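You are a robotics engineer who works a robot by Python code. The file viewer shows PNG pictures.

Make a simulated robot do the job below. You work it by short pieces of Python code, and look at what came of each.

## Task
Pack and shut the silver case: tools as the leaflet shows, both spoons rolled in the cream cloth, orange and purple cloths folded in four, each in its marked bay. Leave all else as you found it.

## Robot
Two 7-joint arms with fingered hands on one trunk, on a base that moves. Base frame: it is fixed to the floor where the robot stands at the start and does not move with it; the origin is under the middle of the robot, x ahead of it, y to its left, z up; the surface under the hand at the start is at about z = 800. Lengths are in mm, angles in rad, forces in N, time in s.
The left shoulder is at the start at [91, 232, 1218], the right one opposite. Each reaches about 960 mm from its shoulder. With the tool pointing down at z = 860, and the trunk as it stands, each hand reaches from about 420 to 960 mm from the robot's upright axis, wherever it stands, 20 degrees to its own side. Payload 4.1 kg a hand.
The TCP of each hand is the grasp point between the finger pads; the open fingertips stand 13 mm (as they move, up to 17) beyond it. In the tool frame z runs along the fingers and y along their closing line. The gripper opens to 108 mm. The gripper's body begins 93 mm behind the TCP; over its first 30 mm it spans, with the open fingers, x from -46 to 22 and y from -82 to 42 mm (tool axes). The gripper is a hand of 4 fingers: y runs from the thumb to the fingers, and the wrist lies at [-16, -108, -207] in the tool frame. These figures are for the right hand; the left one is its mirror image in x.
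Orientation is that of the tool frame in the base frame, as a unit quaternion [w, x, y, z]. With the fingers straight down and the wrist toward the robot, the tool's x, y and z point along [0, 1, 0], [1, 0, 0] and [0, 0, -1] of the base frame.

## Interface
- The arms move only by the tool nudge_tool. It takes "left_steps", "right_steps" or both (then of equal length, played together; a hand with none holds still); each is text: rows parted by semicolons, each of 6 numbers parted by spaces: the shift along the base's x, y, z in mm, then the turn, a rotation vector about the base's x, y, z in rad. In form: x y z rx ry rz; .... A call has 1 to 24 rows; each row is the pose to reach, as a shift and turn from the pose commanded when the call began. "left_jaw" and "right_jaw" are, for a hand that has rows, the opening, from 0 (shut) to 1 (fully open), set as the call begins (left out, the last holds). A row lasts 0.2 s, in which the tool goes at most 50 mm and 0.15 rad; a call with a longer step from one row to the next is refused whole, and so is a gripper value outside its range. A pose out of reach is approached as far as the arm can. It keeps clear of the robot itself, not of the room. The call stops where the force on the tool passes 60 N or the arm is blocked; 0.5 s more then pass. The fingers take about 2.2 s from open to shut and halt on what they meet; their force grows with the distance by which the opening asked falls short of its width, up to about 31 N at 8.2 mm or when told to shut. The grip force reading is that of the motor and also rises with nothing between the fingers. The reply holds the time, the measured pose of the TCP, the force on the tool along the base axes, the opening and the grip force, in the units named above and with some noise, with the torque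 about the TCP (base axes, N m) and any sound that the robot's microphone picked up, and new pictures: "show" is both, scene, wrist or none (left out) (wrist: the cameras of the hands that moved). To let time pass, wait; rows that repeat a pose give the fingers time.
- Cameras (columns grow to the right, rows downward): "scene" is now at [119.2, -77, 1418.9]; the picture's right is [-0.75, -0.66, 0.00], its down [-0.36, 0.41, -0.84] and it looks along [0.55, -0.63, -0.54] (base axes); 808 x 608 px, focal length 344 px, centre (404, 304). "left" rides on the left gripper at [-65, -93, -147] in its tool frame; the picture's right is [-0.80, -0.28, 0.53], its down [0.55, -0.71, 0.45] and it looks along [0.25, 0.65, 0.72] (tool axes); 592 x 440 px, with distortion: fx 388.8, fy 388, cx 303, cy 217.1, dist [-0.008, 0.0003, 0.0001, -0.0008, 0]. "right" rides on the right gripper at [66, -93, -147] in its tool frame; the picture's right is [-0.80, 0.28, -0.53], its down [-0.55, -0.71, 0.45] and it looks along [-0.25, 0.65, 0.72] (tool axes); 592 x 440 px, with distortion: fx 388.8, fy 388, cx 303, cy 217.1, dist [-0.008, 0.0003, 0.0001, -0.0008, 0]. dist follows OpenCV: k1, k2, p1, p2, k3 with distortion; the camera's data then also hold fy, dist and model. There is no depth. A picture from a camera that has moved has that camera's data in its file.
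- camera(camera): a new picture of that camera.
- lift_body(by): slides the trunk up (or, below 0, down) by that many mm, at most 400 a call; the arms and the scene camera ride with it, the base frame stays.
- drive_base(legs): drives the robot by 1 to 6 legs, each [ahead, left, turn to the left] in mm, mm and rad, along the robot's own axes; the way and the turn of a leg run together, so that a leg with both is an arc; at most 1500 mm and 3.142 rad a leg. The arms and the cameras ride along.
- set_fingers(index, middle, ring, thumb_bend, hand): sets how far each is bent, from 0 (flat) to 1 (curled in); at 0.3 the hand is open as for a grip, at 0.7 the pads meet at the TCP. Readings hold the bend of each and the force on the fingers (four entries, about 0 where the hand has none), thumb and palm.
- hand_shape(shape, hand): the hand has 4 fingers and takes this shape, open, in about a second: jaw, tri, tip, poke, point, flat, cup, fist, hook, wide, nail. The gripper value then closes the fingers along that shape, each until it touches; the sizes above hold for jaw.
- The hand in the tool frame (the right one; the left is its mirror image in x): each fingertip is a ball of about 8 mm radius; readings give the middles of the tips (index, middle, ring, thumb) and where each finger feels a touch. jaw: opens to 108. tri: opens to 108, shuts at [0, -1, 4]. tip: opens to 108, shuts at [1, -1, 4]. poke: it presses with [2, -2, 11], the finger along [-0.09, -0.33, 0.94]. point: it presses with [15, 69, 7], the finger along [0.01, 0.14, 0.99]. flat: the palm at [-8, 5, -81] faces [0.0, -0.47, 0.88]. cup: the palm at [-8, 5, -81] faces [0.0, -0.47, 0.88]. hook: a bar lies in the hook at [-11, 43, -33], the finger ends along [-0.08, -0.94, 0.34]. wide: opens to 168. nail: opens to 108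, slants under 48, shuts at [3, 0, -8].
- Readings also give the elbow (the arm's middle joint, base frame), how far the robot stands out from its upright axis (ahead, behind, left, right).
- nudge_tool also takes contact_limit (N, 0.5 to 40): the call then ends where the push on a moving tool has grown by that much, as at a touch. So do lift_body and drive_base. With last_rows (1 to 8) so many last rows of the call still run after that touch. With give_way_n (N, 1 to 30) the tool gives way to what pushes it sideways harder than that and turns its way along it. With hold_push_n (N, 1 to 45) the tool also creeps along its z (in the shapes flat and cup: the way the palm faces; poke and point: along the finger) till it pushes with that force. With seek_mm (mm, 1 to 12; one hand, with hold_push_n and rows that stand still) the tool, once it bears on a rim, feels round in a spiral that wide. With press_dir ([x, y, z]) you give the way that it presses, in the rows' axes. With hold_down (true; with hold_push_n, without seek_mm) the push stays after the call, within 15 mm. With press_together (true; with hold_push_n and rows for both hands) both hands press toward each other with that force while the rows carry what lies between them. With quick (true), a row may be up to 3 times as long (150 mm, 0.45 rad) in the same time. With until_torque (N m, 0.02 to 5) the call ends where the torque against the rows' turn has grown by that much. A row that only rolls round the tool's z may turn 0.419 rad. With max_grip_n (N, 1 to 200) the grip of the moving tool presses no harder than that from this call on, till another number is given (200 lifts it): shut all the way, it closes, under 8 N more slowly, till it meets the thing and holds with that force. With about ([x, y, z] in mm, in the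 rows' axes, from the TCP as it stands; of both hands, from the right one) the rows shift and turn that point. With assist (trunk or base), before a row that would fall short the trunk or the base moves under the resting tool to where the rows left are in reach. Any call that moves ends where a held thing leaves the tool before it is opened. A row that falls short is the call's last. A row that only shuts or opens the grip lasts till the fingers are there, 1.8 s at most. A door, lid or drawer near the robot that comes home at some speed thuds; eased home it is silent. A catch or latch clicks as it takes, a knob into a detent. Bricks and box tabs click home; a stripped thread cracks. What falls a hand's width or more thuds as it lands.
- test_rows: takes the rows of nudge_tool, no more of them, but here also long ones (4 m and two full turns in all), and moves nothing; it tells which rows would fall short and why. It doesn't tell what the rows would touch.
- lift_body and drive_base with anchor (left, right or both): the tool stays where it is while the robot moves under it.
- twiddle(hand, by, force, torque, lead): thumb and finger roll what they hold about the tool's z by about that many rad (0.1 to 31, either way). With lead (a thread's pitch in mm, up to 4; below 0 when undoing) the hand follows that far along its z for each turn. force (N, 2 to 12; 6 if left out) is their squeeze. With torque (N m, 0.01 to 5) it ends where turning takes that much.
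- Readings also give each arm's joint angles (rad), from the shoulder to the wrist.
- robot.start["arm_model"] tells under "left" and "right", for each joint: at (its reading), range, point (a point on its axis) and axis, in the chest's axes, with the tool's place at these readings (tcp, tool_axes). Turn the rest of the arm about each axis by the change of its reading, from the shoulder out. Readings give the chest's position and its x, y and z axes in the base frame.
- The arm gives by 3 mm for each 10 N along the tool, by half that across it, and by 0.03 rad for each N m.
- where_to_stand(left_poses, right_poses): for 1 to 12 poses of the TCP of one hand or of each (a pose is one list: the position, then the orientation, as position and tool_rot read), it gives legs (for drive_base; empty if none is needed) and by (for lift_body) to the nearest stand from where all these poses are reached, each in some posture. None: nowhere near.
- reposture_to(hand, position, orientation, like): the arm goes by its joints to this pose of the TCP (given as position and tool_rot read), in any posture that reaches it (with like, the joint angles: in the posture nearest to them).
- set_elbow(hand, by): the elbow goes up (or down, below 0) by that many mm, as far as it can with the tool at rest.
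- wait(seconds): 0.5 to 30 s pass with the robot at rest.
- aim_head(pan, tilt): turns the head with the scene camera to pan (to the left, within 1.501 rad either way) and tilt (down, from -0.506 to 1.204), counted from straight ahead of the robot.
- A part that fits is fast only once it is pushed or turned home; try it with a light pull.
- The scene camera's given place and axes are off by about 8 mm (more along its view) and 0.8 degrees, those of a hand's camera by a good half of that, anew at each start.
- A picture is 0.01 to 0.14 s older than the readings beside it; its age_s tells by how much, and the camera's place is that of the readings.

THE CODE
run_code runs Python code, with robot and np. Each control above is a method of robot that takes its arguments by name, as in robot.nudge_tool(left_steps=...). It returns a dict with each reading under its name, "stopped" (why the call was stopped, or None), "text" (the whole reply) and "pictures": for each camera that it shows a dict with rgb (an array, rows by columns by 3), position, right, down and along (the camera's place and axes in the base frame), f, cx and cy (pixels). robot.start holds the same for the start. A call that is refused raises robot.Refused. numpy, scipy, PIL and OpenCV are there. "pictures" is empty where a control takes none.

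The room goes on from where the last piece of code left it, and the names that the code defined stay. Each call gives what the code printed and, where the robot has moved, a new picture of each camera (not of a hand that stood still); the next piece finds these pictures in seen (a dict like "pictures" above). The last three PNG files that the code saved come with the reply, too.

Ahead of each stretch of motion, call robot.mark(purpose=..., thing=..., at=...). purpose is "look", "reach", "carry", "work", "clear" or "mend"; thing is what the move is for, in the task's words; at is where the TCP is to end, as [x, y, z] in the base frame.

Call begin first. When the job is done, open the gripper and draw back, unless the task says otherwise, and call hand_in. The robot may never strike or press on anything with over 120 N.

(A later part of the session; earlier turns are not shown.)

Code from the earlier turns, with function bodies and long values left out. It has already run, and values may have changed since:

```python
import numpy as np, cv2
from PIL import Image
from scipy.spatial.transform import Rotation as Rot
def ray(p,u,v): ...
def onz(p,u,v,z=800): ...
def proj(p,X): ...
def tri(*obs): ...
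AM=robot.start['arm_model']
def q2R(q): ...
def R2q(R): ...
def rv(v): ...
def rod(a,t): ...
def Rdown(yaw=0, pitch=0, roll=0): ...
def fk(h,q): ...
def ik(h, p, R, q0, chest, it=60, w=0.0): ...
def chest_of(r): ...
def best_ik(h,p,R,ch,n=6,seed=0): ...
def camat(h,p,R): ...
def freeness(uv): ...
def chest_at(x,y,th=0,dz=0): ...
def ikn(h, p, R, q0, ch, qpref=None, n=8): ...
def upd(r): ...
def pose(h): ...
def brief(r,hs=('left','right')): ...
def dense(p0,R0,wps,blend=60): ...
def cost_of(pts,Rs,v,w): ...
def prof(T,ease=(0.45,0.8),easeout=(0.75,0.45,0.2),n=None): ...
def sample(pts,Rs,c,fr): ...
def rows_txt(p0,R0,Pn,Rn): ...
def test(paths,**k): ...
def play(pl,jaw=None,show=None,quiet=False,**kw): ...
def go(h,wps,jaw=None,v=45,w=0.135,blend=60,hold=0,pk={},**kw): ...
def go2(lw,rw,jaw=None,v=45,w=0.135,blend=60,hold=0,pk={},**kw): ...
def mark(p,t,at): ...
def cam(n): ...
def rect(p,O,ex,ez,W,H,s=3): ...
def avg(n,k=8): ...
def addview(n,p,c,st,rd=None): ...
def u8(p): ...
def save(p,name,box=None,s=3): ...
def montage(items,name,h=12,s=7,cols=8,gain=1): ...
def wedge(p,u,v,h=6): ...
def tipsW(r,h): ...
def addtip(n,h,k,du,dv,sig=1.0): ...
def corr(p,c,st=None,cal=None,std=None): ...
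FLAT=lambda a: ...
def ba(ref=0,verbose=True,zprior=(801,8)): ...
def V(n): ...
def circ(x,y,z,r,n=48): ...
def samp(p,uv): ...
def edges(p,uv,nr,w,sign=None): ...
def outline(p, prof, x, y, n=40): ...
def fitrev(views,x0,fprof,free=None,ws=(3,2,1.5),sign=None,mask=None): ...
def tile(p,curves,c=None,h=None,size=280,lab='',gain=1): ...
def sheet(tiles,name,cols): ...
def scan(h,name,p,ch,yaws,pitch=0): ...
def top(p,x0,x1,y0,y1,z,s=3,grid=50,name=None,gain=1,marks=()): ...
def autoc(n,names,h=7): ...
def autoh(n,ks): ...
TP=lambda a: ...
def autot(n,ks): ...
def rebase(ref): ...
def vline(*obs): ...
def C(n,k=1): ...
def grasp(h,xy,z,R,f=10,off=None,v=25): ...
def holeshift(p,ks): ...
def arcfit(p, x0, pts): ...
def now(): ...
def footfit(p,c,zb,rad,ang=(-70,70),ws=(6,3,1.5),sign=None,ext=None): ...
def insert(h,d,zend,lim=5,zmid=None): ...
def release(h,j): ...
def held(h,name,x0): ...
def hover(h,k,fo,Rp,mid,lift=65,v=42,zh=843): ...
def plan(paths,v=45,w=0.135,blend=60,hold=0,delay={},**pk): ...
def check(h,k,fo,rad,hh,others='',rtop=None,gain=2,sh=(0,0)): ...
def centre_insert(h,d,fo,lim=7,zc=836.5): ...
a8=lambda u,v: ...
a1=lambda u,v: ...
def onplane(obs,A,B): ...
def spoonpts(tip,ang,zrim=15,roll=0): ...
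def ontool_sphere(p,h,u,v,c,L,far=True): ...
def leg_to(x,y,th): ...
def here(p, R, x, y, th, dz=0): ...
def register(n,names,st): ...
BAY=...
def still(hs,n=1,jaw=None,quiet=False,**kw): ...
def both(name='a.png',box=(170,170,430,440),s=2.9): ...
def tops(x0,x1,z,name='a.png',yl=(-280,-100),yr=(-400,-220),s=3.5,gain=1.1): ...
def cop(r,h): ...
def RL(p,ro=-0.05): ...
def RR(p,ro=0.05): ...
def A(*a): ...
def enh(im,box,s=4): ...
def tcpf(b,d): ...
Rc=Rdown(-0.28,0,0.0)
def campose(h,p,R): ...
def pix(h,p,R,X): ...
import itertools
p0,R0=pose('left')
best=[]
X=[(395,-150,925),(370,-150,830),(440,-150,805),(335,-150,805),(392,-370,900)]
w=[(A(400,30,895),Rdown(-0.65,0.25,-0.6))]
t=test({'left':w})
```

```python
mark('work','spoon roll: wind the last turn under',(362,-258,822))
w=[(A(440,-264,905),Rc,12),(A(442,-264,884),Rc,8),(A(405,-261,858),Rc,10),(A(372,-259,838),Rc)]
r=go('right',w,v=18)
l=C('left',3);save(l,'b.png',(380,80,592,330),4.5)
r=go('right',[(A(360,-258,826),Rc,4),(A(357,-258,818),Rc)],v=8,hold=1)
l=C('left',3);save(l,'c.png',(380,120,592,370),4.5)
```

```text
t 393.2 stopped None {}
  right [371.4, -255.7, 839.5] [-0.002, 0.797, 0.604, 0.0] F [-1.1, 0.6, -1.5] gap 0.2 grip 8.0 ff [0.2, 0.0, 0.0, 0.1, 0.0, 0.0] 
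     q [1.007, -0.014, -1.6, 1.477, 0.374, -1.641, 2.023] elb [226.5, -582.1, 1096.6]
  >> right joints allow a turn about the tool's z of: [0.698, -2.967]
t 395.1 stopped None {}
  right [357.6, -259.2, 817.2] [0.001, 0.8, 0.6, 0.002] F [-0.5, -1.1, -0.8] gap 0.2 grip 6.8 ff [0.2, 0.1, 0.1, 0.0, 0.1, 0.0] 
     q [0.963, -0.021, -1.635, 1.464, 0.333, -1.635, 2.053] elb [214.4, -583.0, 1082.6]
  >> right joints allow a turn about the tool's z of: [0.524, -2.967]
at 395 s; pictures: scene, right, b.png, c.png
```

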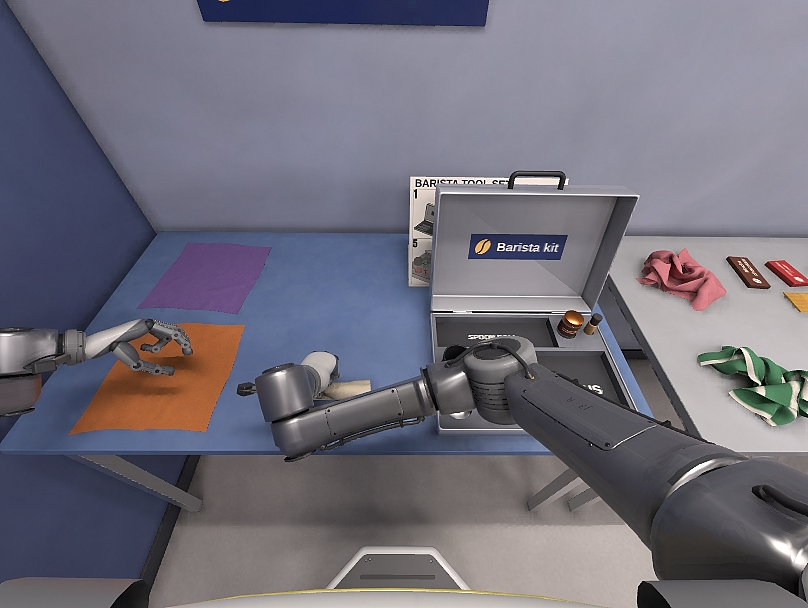

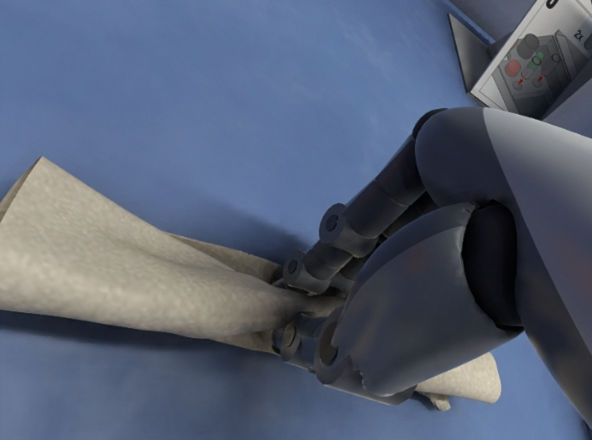

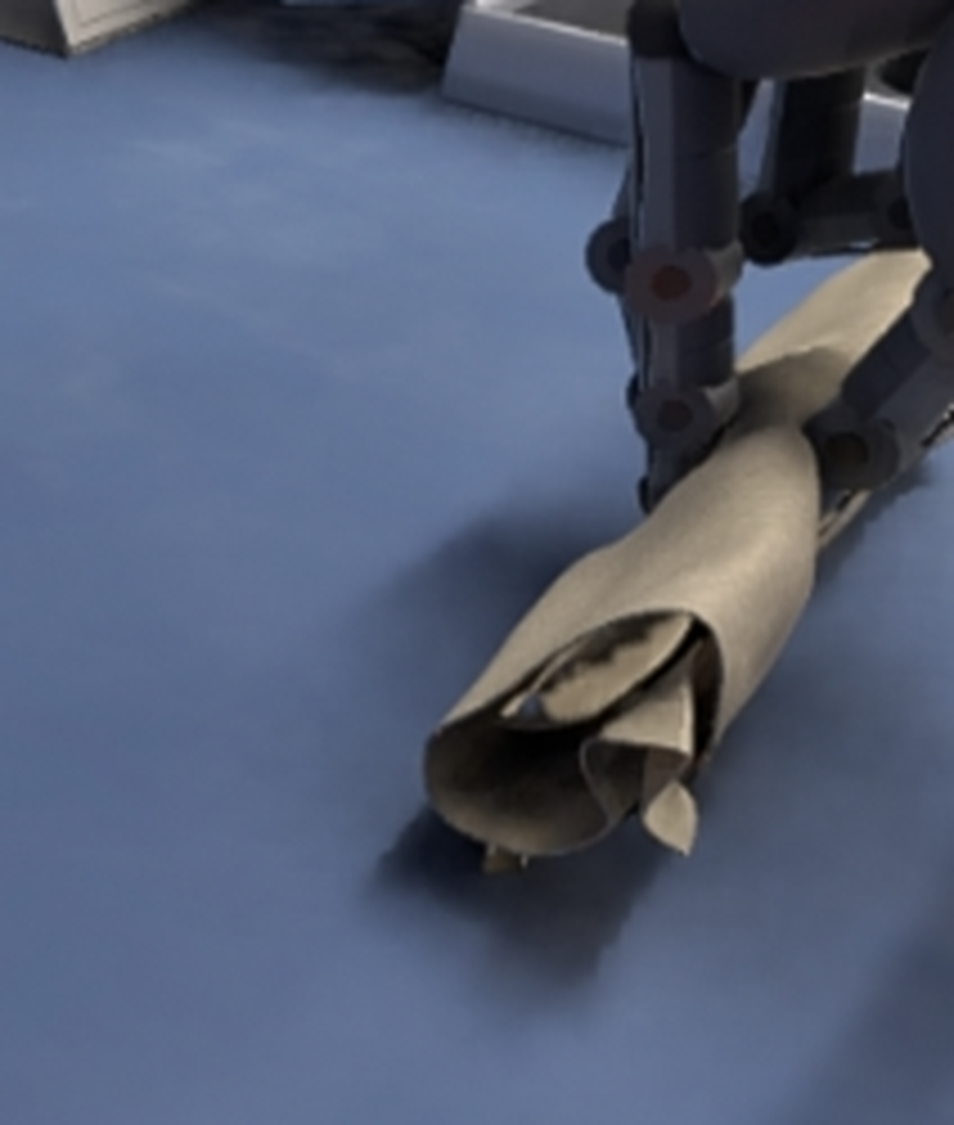

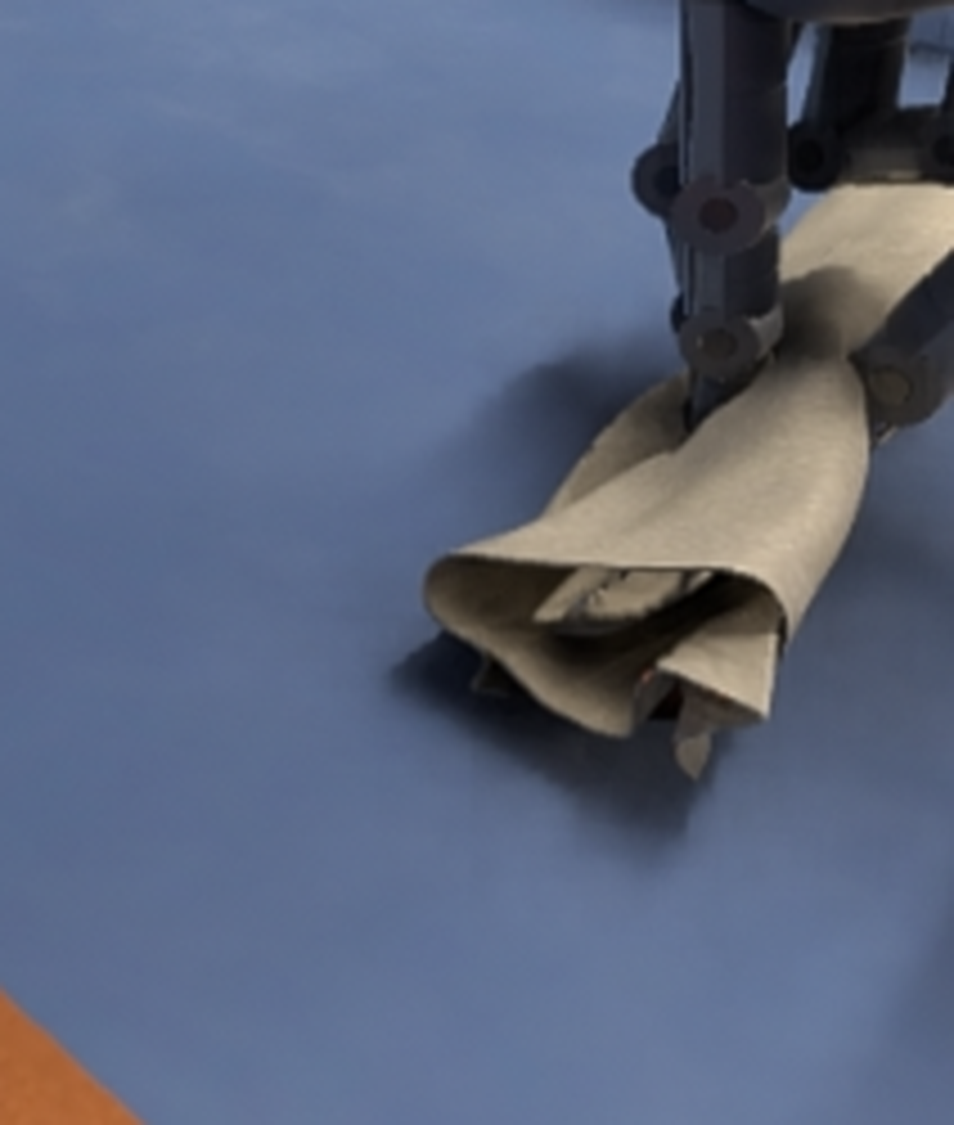

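```python
s_=C('scene',4)
a=top(C('right',3),290,440,-400,-110,818,4,grid=20,gain=1.1);b=top(s_,290,440,-400,-110,818,4,grid=20)
Image.fromarray(np.vstack([a,b])).save('a.png')
print(BAY['spoon'])
top(s_,380,620,-980,-500,831,2.5,grid=20,name='b.png',marks=[q[:2] for q in BAY['spoon']])
```

```text
[[ 534.72 -540.64]
 [ 444.73 -535.48]
 [ 426.21 -831.44]
 [ 517.2  -837.6 ]]
at 395 s; pictures: a.png, b.png
```

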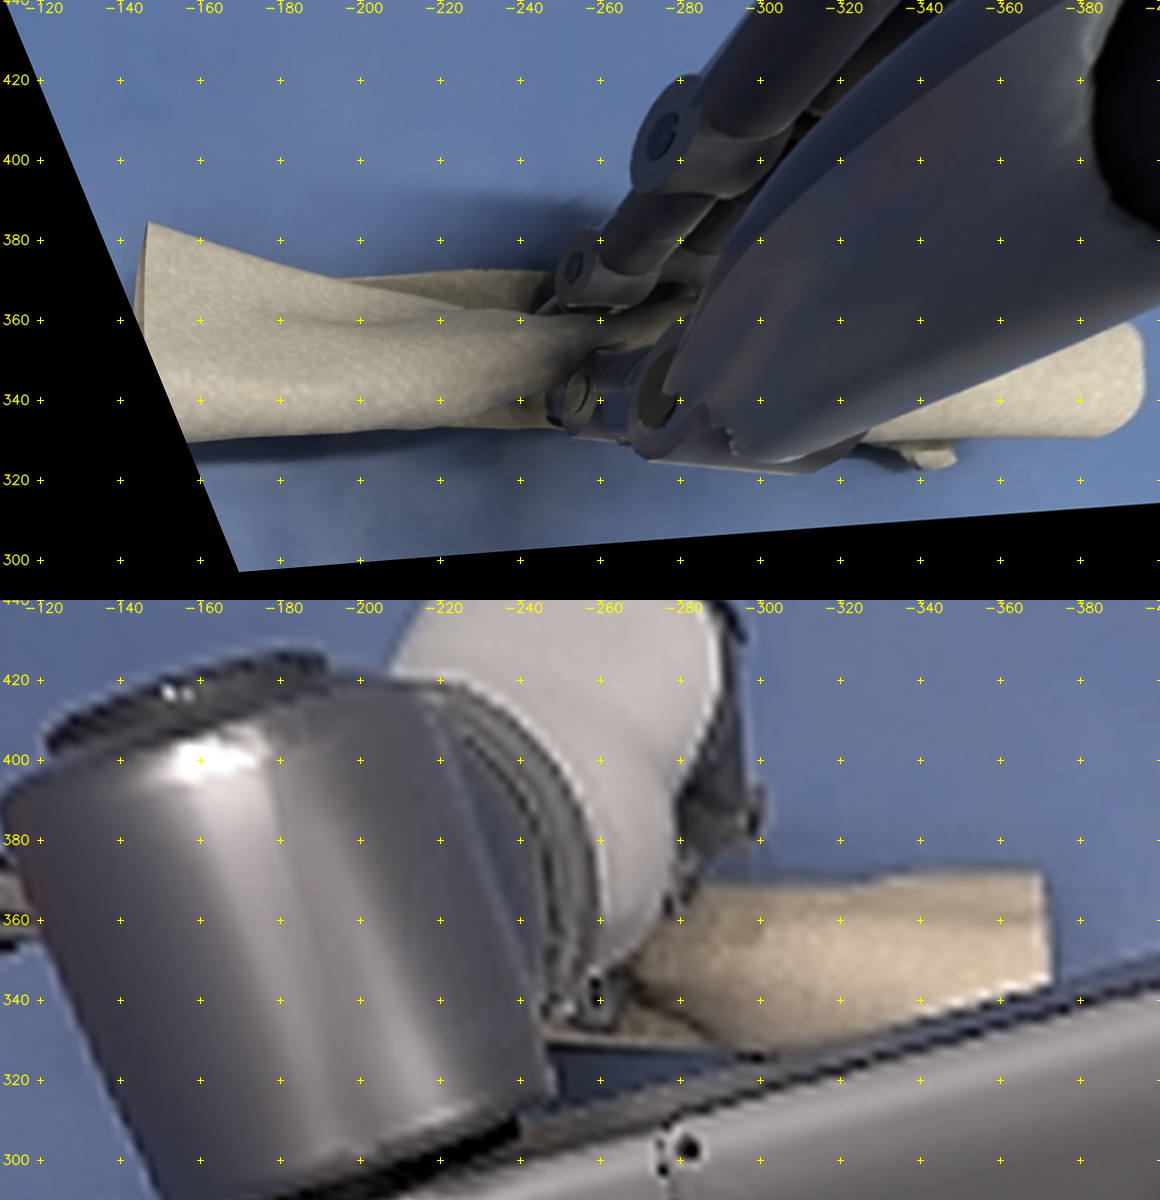

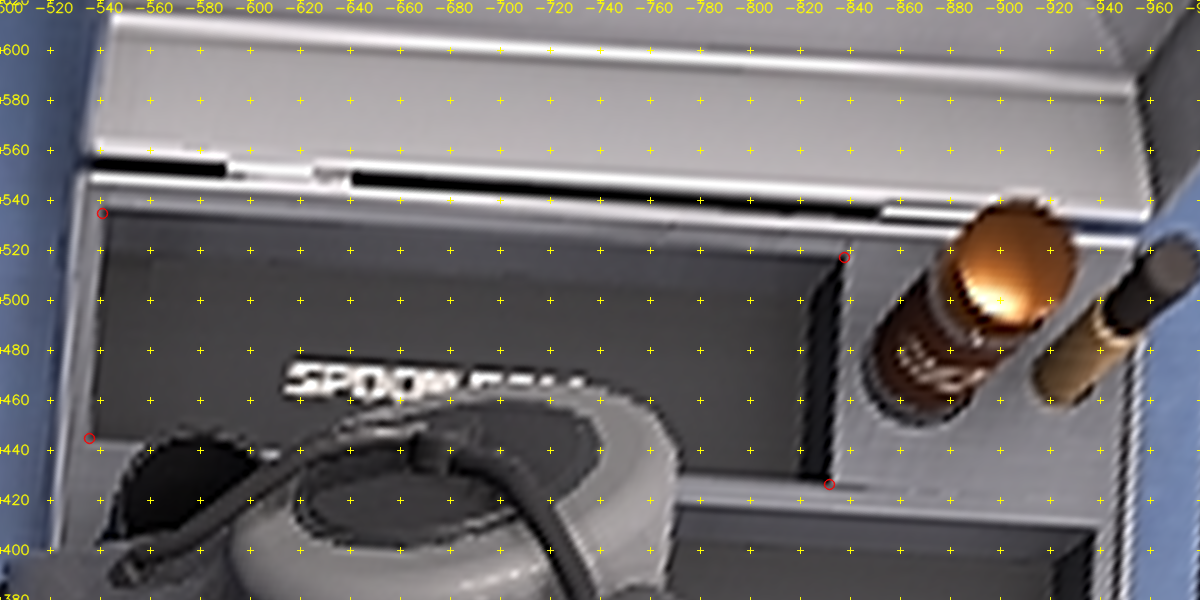

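```python
Rc=Rdown(-0.30,0,0)
def Rp(p): return rv([0,0,-0.062])@rv([0,-p,0])@rv([0,0,0.062])@Rc   # pitch about the roll's own axis
w1=[(A(365,-262,880),Rc,30),(A(440,-340,940),Rc,50),(A(492,-520,942),Rc,50),(A(500,-670,938),Rc,25),(A(535,-698,908),Rc)]
w2=[(A(535,-698,892),Rc,6),(A(503,-697,868),Rp(-0.1),8),(A(484,-696,840),Rp(-0.25),6),(A(478,-696,826),Rp(-0.3),3),(A(470,-695,824),Rp(-0.3))]
t=test({'right':w1+w2},v=28)
if 'every row' in t['text']:
    mark('carry','spoon roll',(470,-695,824))
    r=go('right',w1,v=28,hold=1)
    print(r['right_fingertips'])
    s_=C('scene',3);save(s_,'a.png',(400,230,640,420),5)
    top(C('right',3),420,620,-850,-520,850,3.5,grid=20,name='b.png',gain=1.1)
```

```text
27 rows; every row is in reach
t 400.4 stopped None {}
  right [534.5, -700.1, 908.0] [-0.001, 0.804, 0.595, -0.003] F [0.2, 0.6, -1.4] gap 0.2 grip 7.3 ff [0.4, 0.0, 0.1, 0.1, 0.1, 0.0] 
     q [0.937, 0.902, -1.335, 1.716, 0.506, -1.131, 1.532] elb [174.6, -902.1, 1195.6]
  >> right joints allow a turn about the tool's z of: [2.269, -0.873]
[[8.5, 1.4, 3.2], [-9.9, 1.8, 4.0], [-26.8, -4.5, -70.6], [-0.1, -14.4, 3.2]]
at 400 s; pictures: scene, right, a.png, b.png
```

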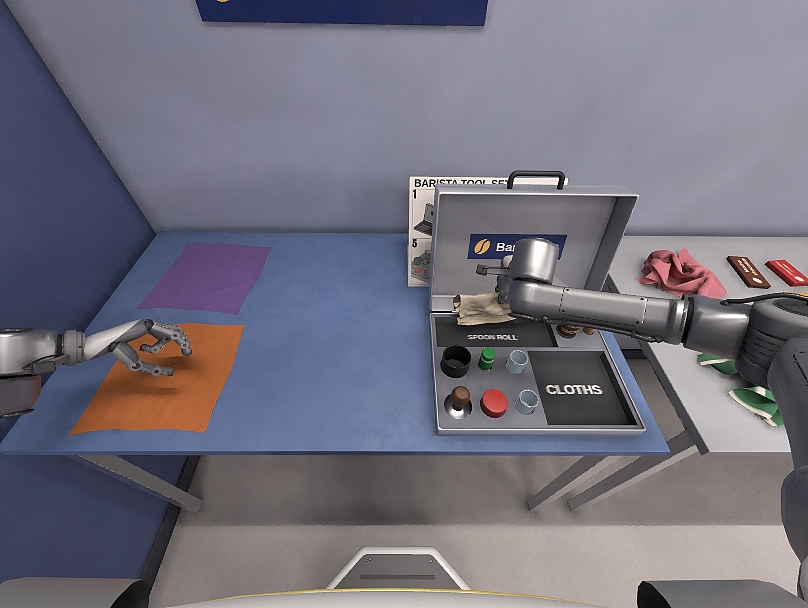

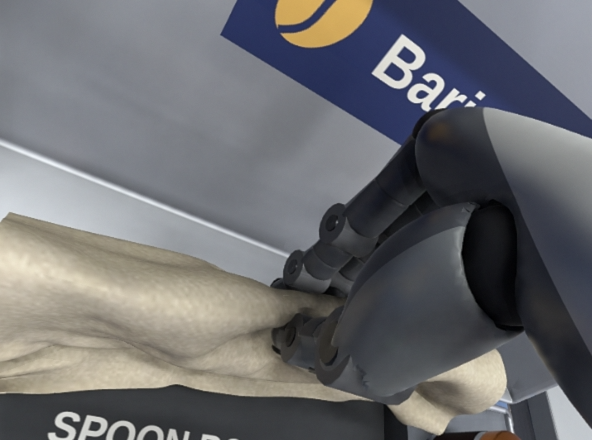

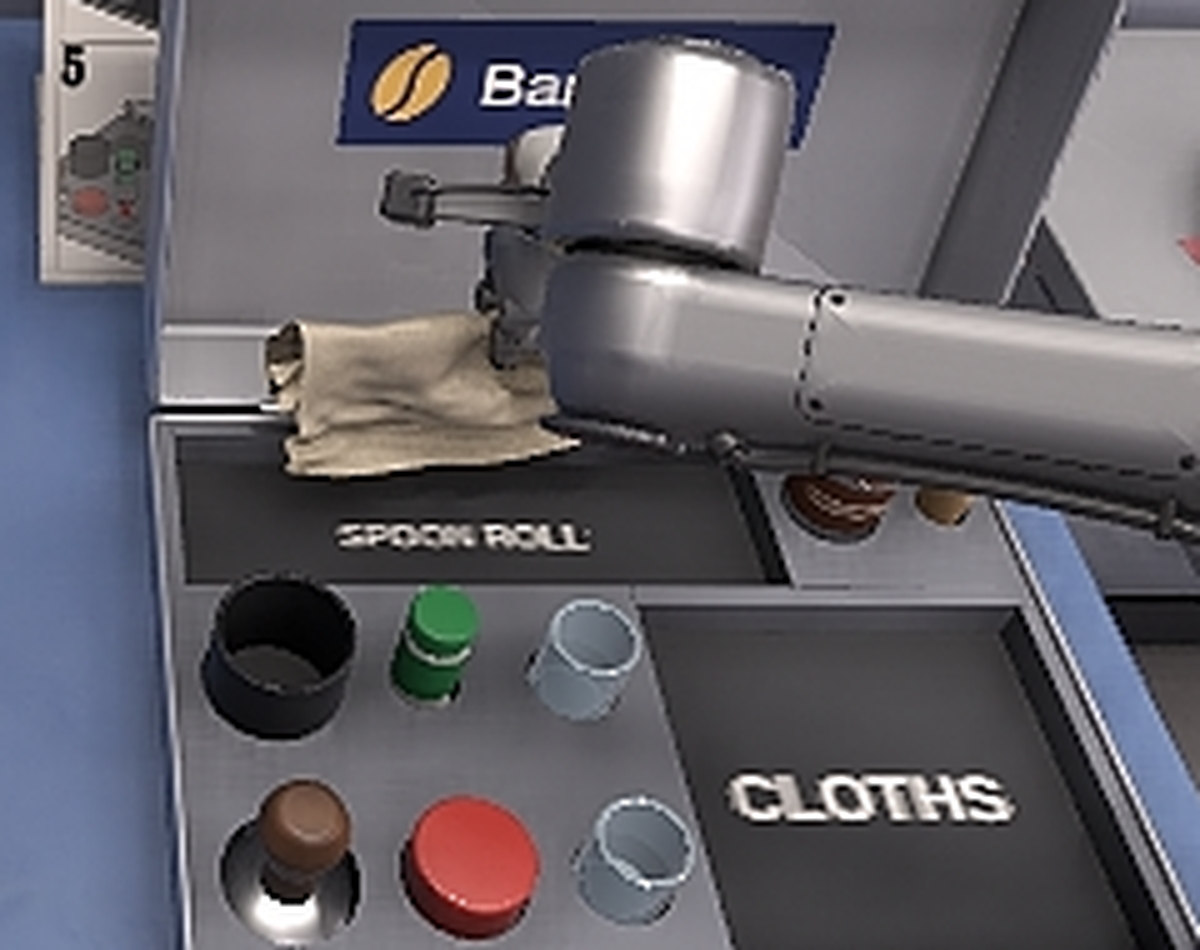

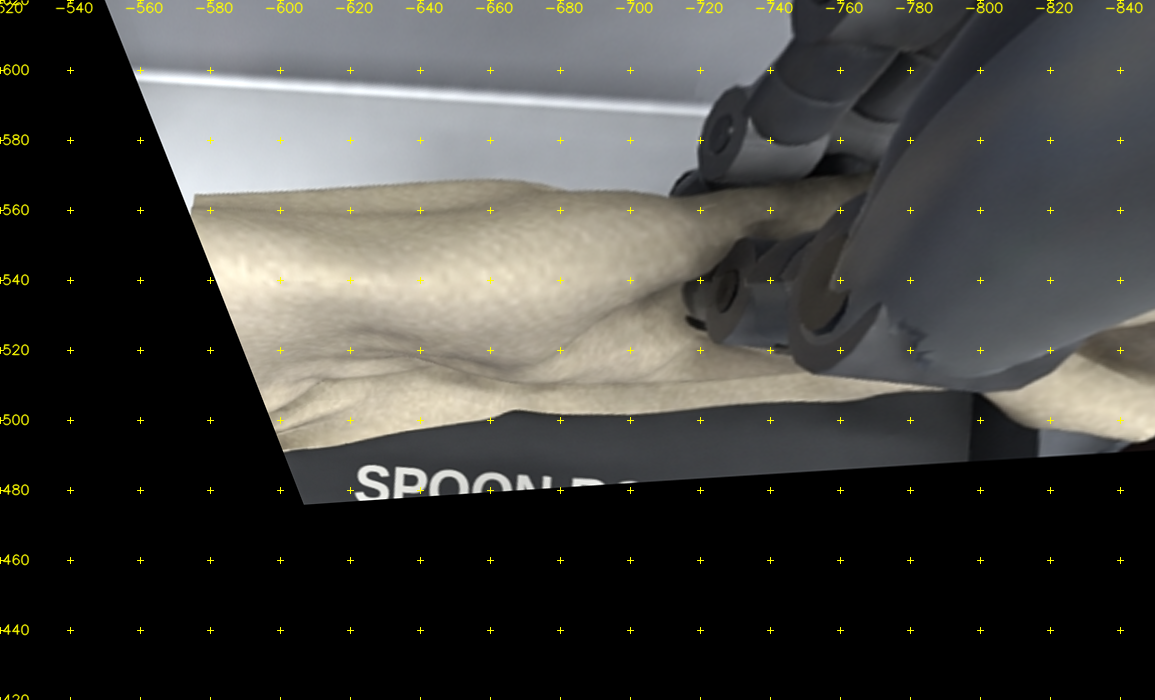

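```python
rc=C('right',2)
a=top(s_,440,600,-850,-520,850,3.5,grid=20,name='a.png')
print(s_['position'],rc['position'])
for px in [(466,325),(490,322),(514,318.6)]:
    print([np.round(onz(s_,*px,z)[:2],1).tolist() for z in (820,835,850,865)])
cx,cy,cz=rc['position']
for xx,yy in [(492,-600),(502,-680),(505,-740)]:
    print([[round(cx+(xx-cx)*(cz-z)/(cz-850),1),round(cy+(yy-cy)*(cz-z)/(cz-850),1)] for z in (820,835,850,865)])
```

```text
[ -17.73 -415.04 1527.49] [ 472.22 -611.61 1048.31]
[[513.4, -622.2], [502.2, -617.8], [490.9, -613.4], [479.6, -609.0]]
[[519.6, -687.0], [508.3, -681.2], [496.9, -675.5], [485.5, -669.7]]
[[527.3, -753.3], [515.8, -746.1], [504.2, -738.9], [492.6, -731.8]]
[[np.float64(495.0), np.float64(-598.2)], [np.float64(493.5), np.float64(-599.1)], [np.float64(492.0), np.float64(-600.0)], [np.float64(490.5), np.float64(-600.9)]]
[[np.float64(506.5), np.float64(-690.3)], [np.float64(504.3), np.float64(-685.2)], [np.float64(502.0), np.float64(-680.0)], [np.float64(499.7), np.float64(-674.8)]]
[[np.float64(510.0), np.float64(-759.4)], [np.float64(507.5), np.float64(-749.7)], [np.float64(505.0), np.float64(-740.0)], [np.float64(502.5), np.float64(-730.3)]]
at 400 s; pictures: a.png
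```

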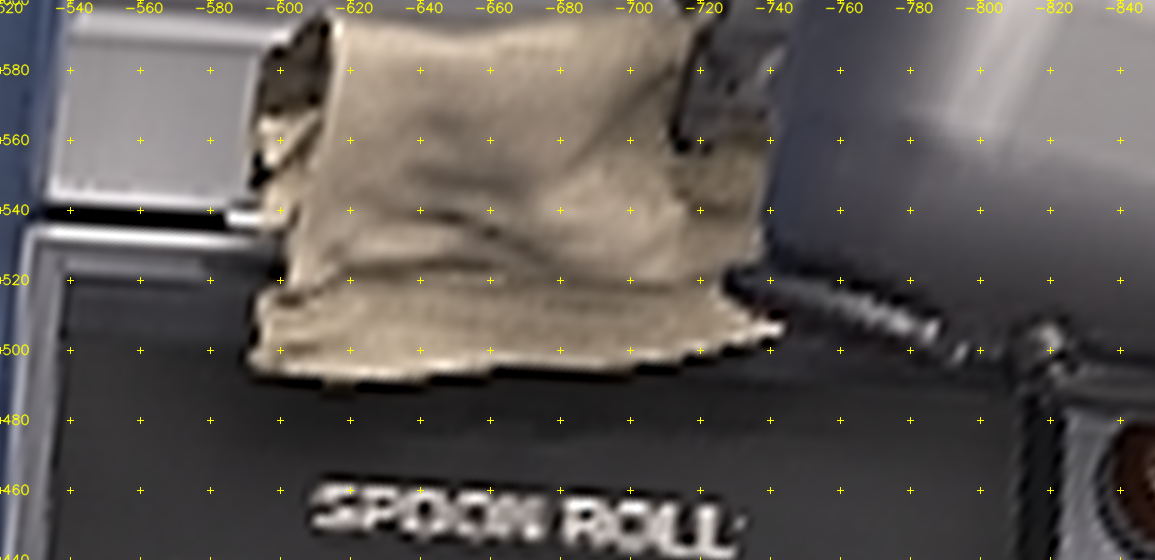

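```python
w2=[(A(547,-699,890),Rp(0.05),8),(A(545,-699,873),Rp(0.08),6),(A(512,-697,861),Rp(0.08),8),(A(500,-696,845),Rp(0.03),5),(A(495,-696,831),Rp(-0.05),4),(A(484,-695,825),Rp(-0.18),3),(A(469,-694,823.5),Rp(-0.28))]
t=test({'right':w2},v=12)
if 'every row' in t['text']:
    r=go('right',w2,v=12,hold=1)
    print(r['right_fingertips'],r.get('right_mean force'))
    s_=C('scene',3);save(s_,'a.png',(400,250,640,420),5)
    top(C('right',3),400,560,-850,-520,825,3.5,grid=20,name='b.png',gain=1.1)
```

```text
14 rows; every row is in reach
t 403.9 stopped None {}
  right [469.4, -694.1, 822.8] [-0.088, 0.798, 0.586, -0.109] F [0.9, 0.0, -1.0] gap 0.0 grip 6.5 ff [0.3, 0.0, 0.0, 0.0, 0.0, 0.1] 
     q [0.899, 0.845, -1.398, 1.655, 0.714, -1.155, 1.442] elb [175.7, -890.7, 1171.9]
  >> right joints allow a turn about the tool's z of: [1.92, -1.92]
[[8.5, 1.4, 3.2], [-9.9, 1.8, 4.0], [-26.8, -4.5, -70.6], [-0.1, -14.4, 3.2]] None
at 404 s; pictures: scene, right, a.png, b.png
```

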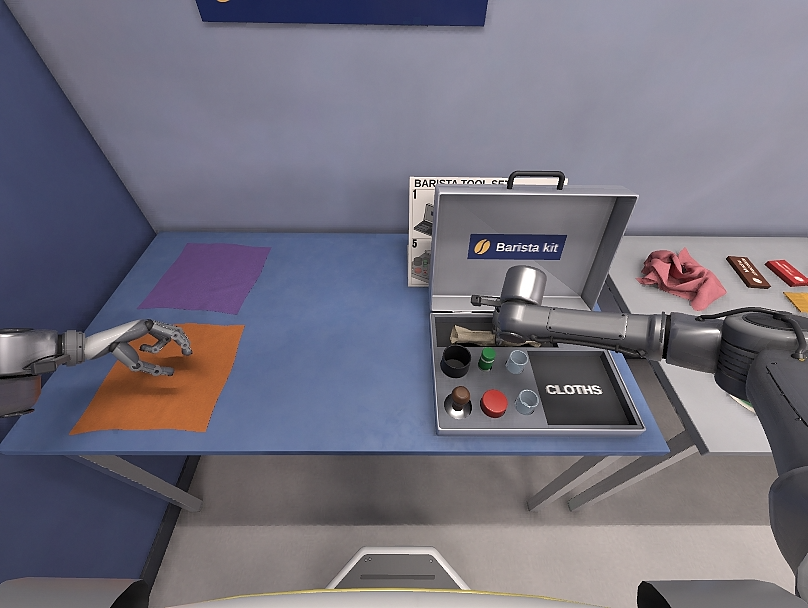

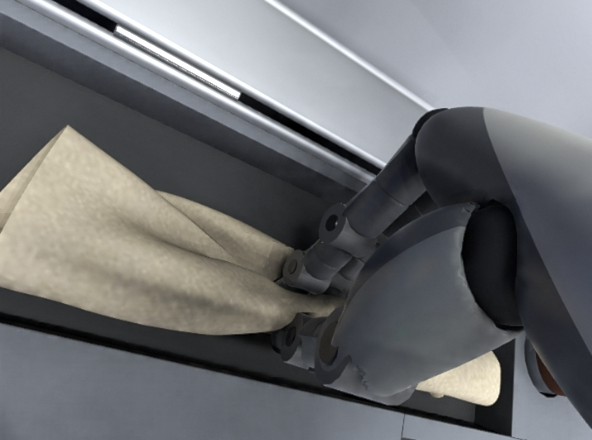

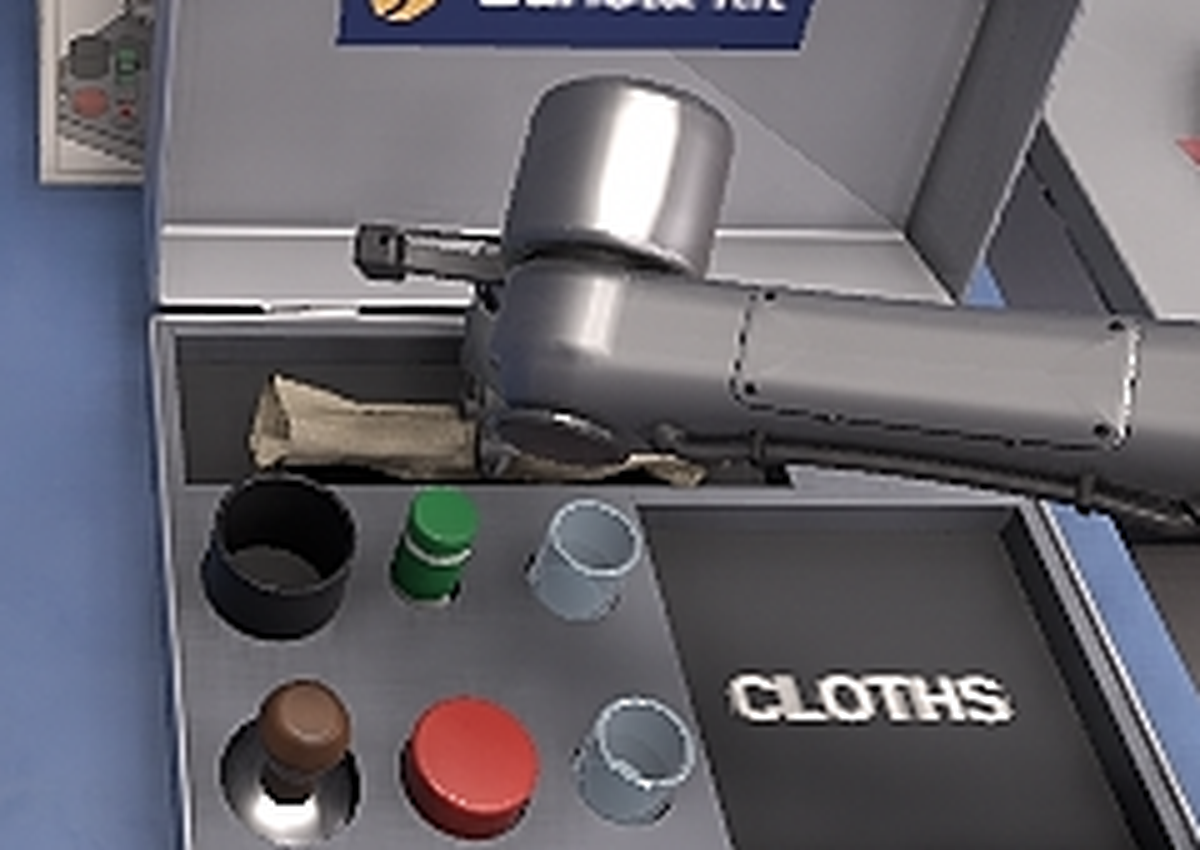

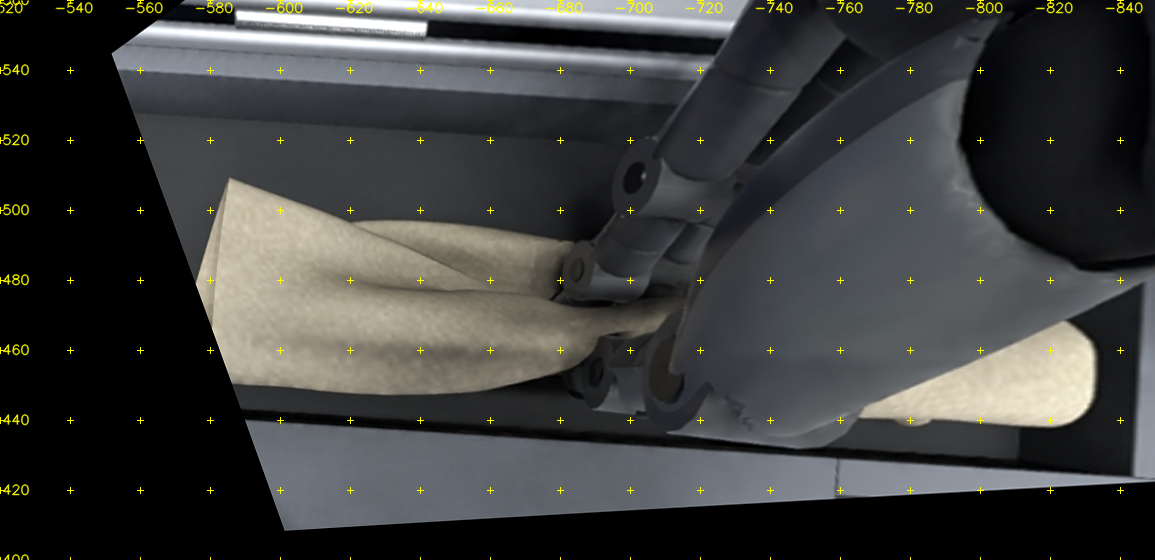

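```python
r=go('right',[(A(470,-694,821.3),Rp(-0.28))],quiet=True)
mark('clear','spoon roll',(455,-660,960))
r=go('right',[(A(473,-694,822),Rp(-0.28))],jaw=0.24,hold=3,max_grip_n=200)
r=go('right',[(A(476,-694,850),Rp(-0.25),10),(A(478,-690,905),Rp(-0.15))],v=18)
top(C('right',3),400,560,-850,-520,825,3.5,grid=20,name='b.png',gain=1.1)
```

```text
t 405.9 stopped None {}
  right [473.2, -692.0, 826.0] [-0.086, 0.798, 0.587, -0.102] F [-1.6, -0.1, 6.0] gap 29.1 grip 6.2 ff [0.0, 0.1, 0.0, 0.1, 0.0, 0.1] 
     q [0.899, 0.843, -1.393, 1.649, 0.709, -1.147, 1.443] elb [179.0, -893.5, 1173.4]
  >> right joints allow a turn about the tool's z of: [1.745, -1.92]
t 407.5 stopped stopped in row 5 (right hand): the held thing left the tool; the commanded pose is now the measured one {}
  right [474.8, -692.3, 869.9] [-0.066, 0.801, 0.589, -0.081] F [0.1, 0.5, -0.2] gap 25.2 grip 0.1 ff [0.1, 0.0, 0.0, 0.0, 0.0, 0.0] 
     q [0.925, 0.908, -1.372, 1.77, 0.679, -1.201, 1.492] elb [169.5, -905.3, 1195.0]
  >> right joints allow a turn about the tool's z of: [2.269, -2.269]
  >> stopped in row 5 (right hand): the held thing left the tool; the commanded pose is now the measured one
at 408 s; pictures: scene, right, b.png
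```

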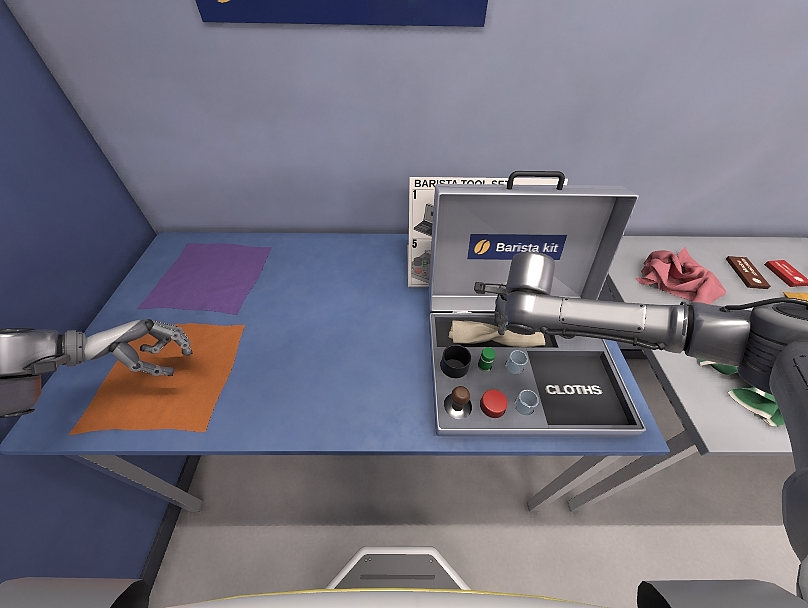

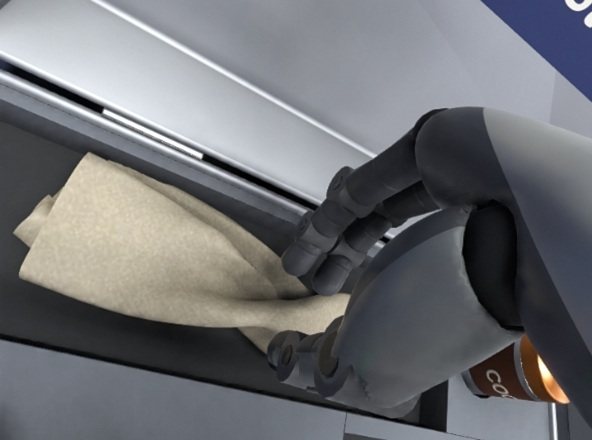

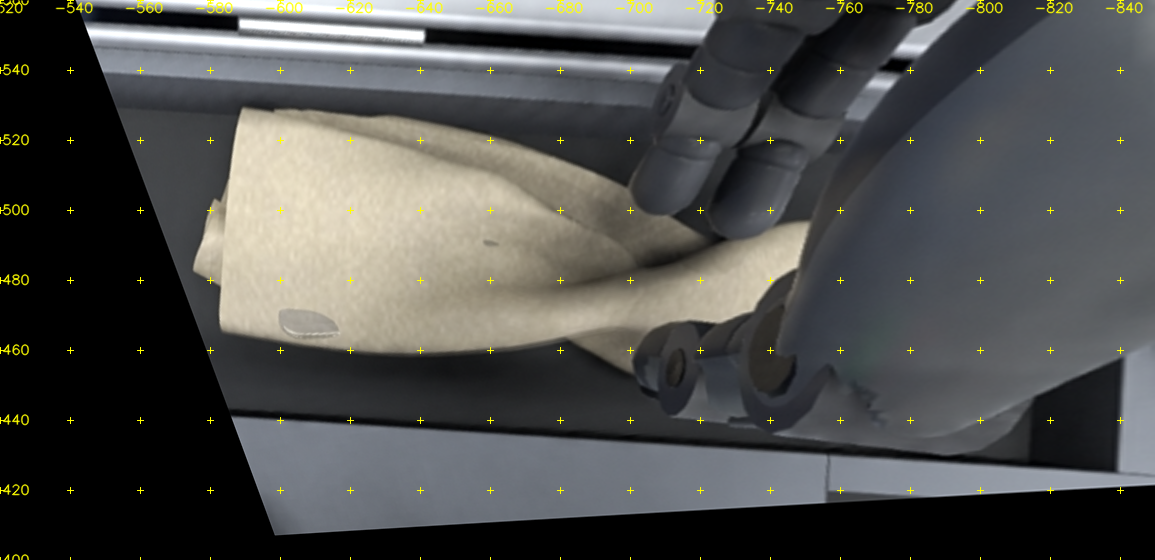

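```python
r=go('right',[(A(472,-690,930),Rp(-0.1),25),(A(430,-640,965),Rdown(-0.15,0,0))],v=35)
rc=C('right',3)
r=go('right',[(A(380,-480,965),Rdown(0,0,0))],v=45)
s_=C('scene',4)
a=top(s_,410,560,-860,-520,825,4,grid=20,name='a.png');save(rc,'b.png',None,2)
```

```text
t 409.4 stopped None {}
  right [430.3, -640.6, 965.6] [-0.003, 0.759, 0.651, -0.001] F [-0.7, -0.5, 0.0] gap 25.2 grip 0.0 ff [0.0, 0.1, 0.0, 0.0, 0.1, 0.0] 
     q [0.932, 1.025, -1.349, 2.166, 0.459, -1.321, 1.609] elb [149.5, -936.9, 1219.5]
  >> right joints allow a turn about the tool's z of: [1.396, -1.047]
t 411.3 stopped None {}
  right [379.7, -478.0, 964.1] [0.003, 0.706, 0.708, -0.001] F [-0.3, -0.8, -0.1] gap 25.2 grip 0.0 ff [0.1, 0.1, 0.0, 0.0, 0.1, 0.1] 
     q [1.004, 0.681, -1.445, 2.21, 0.387, -1.574, 1.688] elb [220.0, -833.2, 1174.1]
  >> right joints allow a turn about the tool's z of: [1.222, -1.396]
at 411 s; pictures: scene, right, a.png, b.png
```

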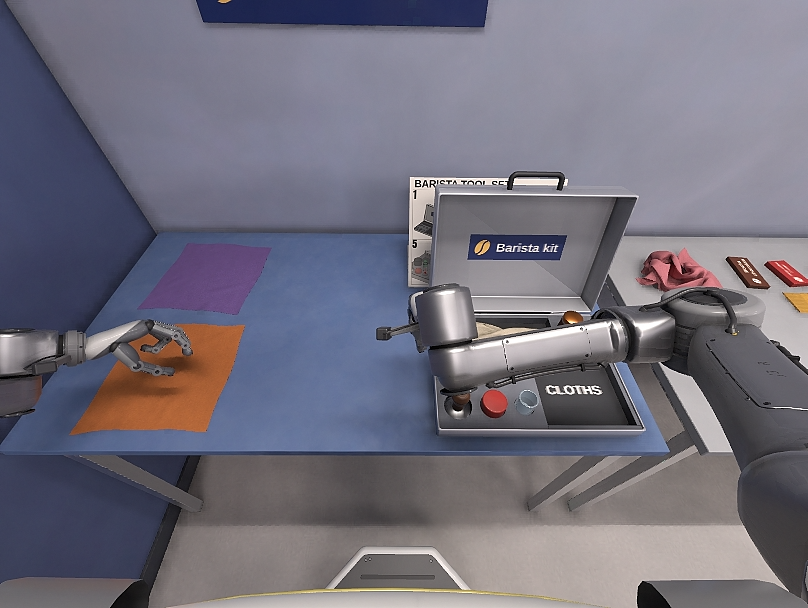

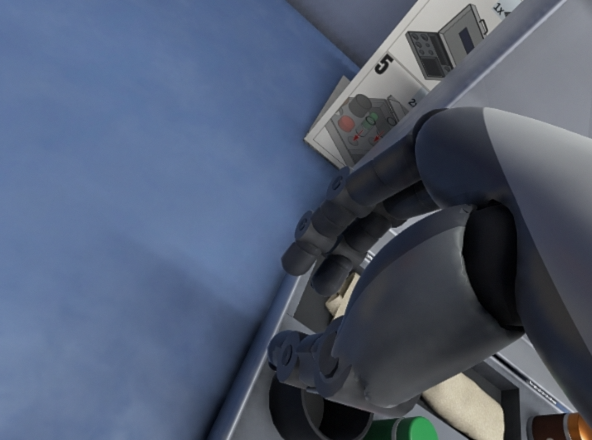

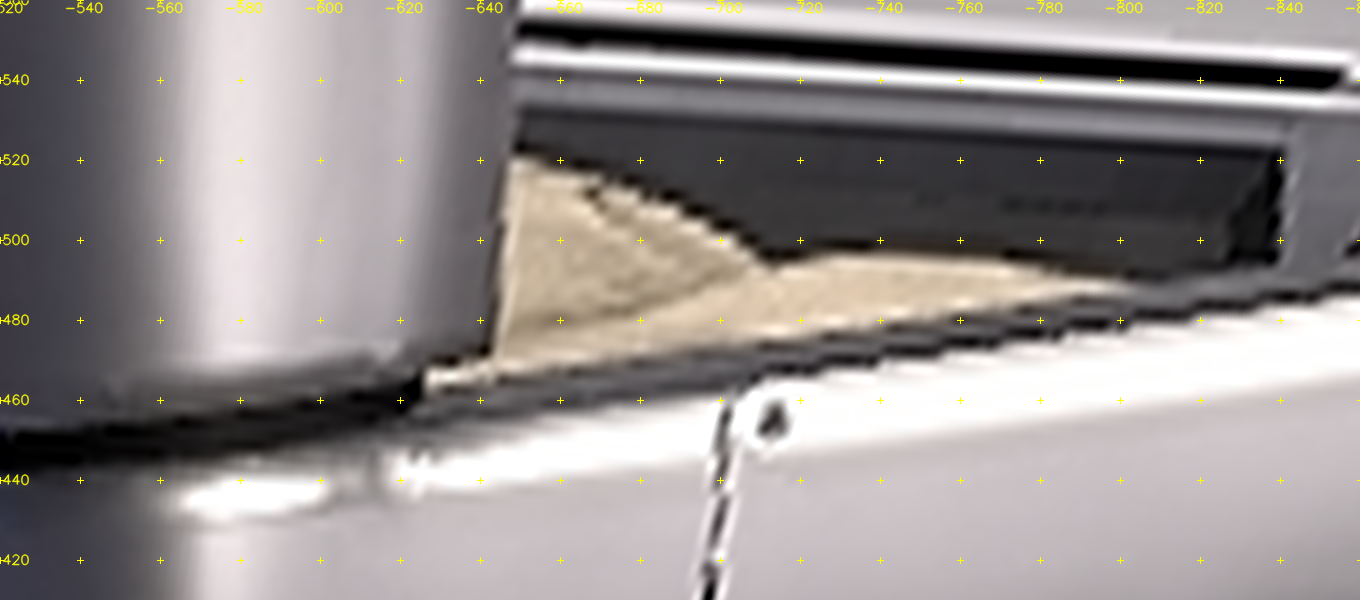

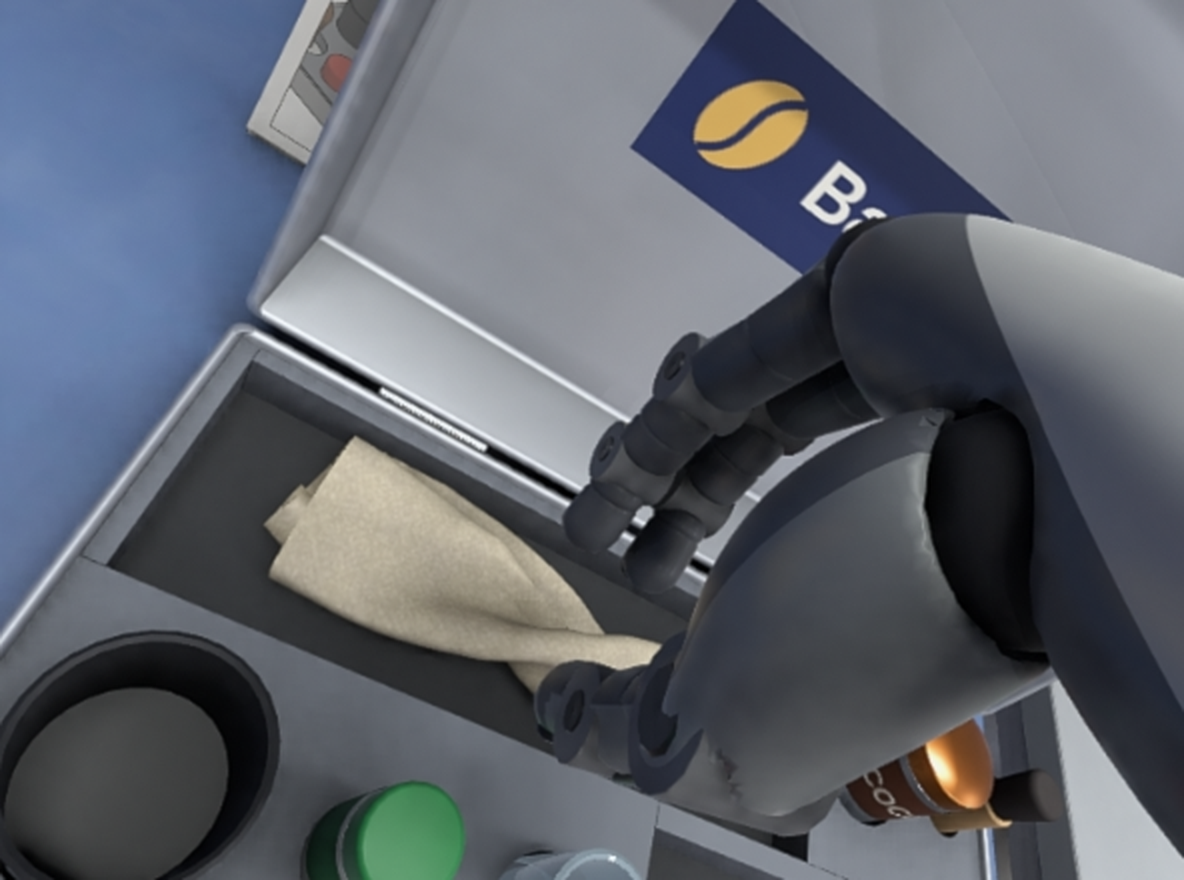

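```python
QS=np.array([0.75,0.8,-1.45,1.7,0.3,-1.1,1.6])
KP={'oL':('left',A(431,201,814),Rdown(-0.04)),'oR':('right',A(423,11,814),Rdown(-0.04)),
    'oLu':('left',A(420,120,985),Rdown(-0.04)),'oRu':('right',A(412,-70,985),Rdown(-0.04)),
    'pL':('left',A(769,199,814),Rdown(-0.127)),'pR':('right',A(745,11,814),Rdown(-0.127))}
def ev(st,keys=KP):
    ch=chest_at(*st);o=[]
    for k,(h,p,R) in keys.items():
        q,e,pts=ik(h,p,R,QS,ch,120);rg=np.array(AM[h]['range']);m=np.minimum(q-rg[:,0],rg[:,1]-q)
        o.append('%s:%s'%(k,'--%d'%e if e>2 else 'm%.2fj%d q4=%.1f ey%d'%(m.min(),m.argmin()+1,q[3],pts[3][1])))
    print(st,' | '.join(o))
for st in [(0,-290,0.3,0),(0,-290,0.45,0),(20,-250,0.35,0),(20,-250,0.35,-60),(40,-220,0.3,-40),(40,-220,0.5,-40),(0,-200,0.3,-40),(50,-280,0.5,-40)]: ev(st)
print(robot.where_to_stand(left_poses=[list(KP[k][1])+list(np.roll(Rot.from_matrix(KP[k][2]).as_quat(),1)) for k in ('oL','pL')],right_poses=[list(KP[k][1])+list(np.roll(Rot.from_matrix(KP[k][2]).as_quat(),1)) for k in ('oR','pR')])['text'])
```

```text
(0, -290, 0.3, 0) oL:m0.42j4 q4=2.1 ey342 | oR:m0.03j6 q4=1.7 ey-322 | oLu:m0.04j4 q4=2.5 ey340 | oRu:m0.03j6 q4=2.2 ey-350 | pL:m0.50j4 q4=0.5 ey128 | pR:m0.35j2 q4=0.6 ey-267
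(0, -290, 0.45, 0) oL:m0.50j4 q4=2.0 ey336 | oR:m0.02j6 q4=1.8 ey-302 | oLu:m0.14j4 q4=2.4 ey338 | oRu:m0.03j6 q4=2.3 ey-325 | pL:--346 | pR:m0.64j6 q4=1.0 ey-302
(20, -250, 0.35, 0) oL:m0.33j4 q4=2.2 ey380 | oR:m0.02j6 q4=1.9 ey-293 | oLu:--16 | oRu:m0.04j6 q4=2.4 ey-316 | pL:m0.85j4 q4=0.9 ey206 | pR:m0.60j6 q4=1.1 ey-307
(20, -250, 0.35, -60) oL:m0.23j4 q4=2.3 ey384 | oR:m0.02j6 q4=2.0 ey-277 | oLu:--24 | oRu:m0.03j6 q4=2.4 ey-323 | pL:m0.98j4 q4=1.0 ey228 | pR:m0.50j6 q4=1.2 ey-315
(40, -220, 0.3, -40) oL:m0.15j4 q4=2.4 ey413 | oR:m0.02j6 q4=2.1 ey-266 | oLu:--101 | oRu:--6 | pL:m1.00j3 q4=1.3 ey285 | pR:m0.48j6 q4=1.3 ey-319
(40, -220, 0.5, -40) oL:m0.26j4 q4=2.3 ey405 | oR:m0.02j6 q4=2.2 ey-224 | oLu:--13 | oRu:--88 | pL:m0.79j2 q4=0.9 ey225 | pR:m0.39j6 q4=1.6 ey-329
(0, -200, 0.3, -40) oL:m0.21j4 q4=2.3 ey428 | oR:m0.02j6 q4=2.1 ey-289 | oLu:--42 | oRu:--10 | pL:m1.01j3 q4=1.0 ey260 | pR:m0.57j6 q4=1.2 ey-307
(50, -280, 0.5, -40) oL:m0.33j4 q4=2.2 ey350 | oR:m0.02j6 q4=2.1 ey-243 | oLu:--8 | oRu:m0.04j6 q4=2.5 ey-276 | pL:m0.75j4 q4=0.8 ey173 | pR:m0.40j6 q4=1.4 ey-328
legs: [[300.0, 375.0, 0.0]]
by: 0.0
at 411 s; pictures: scene
```

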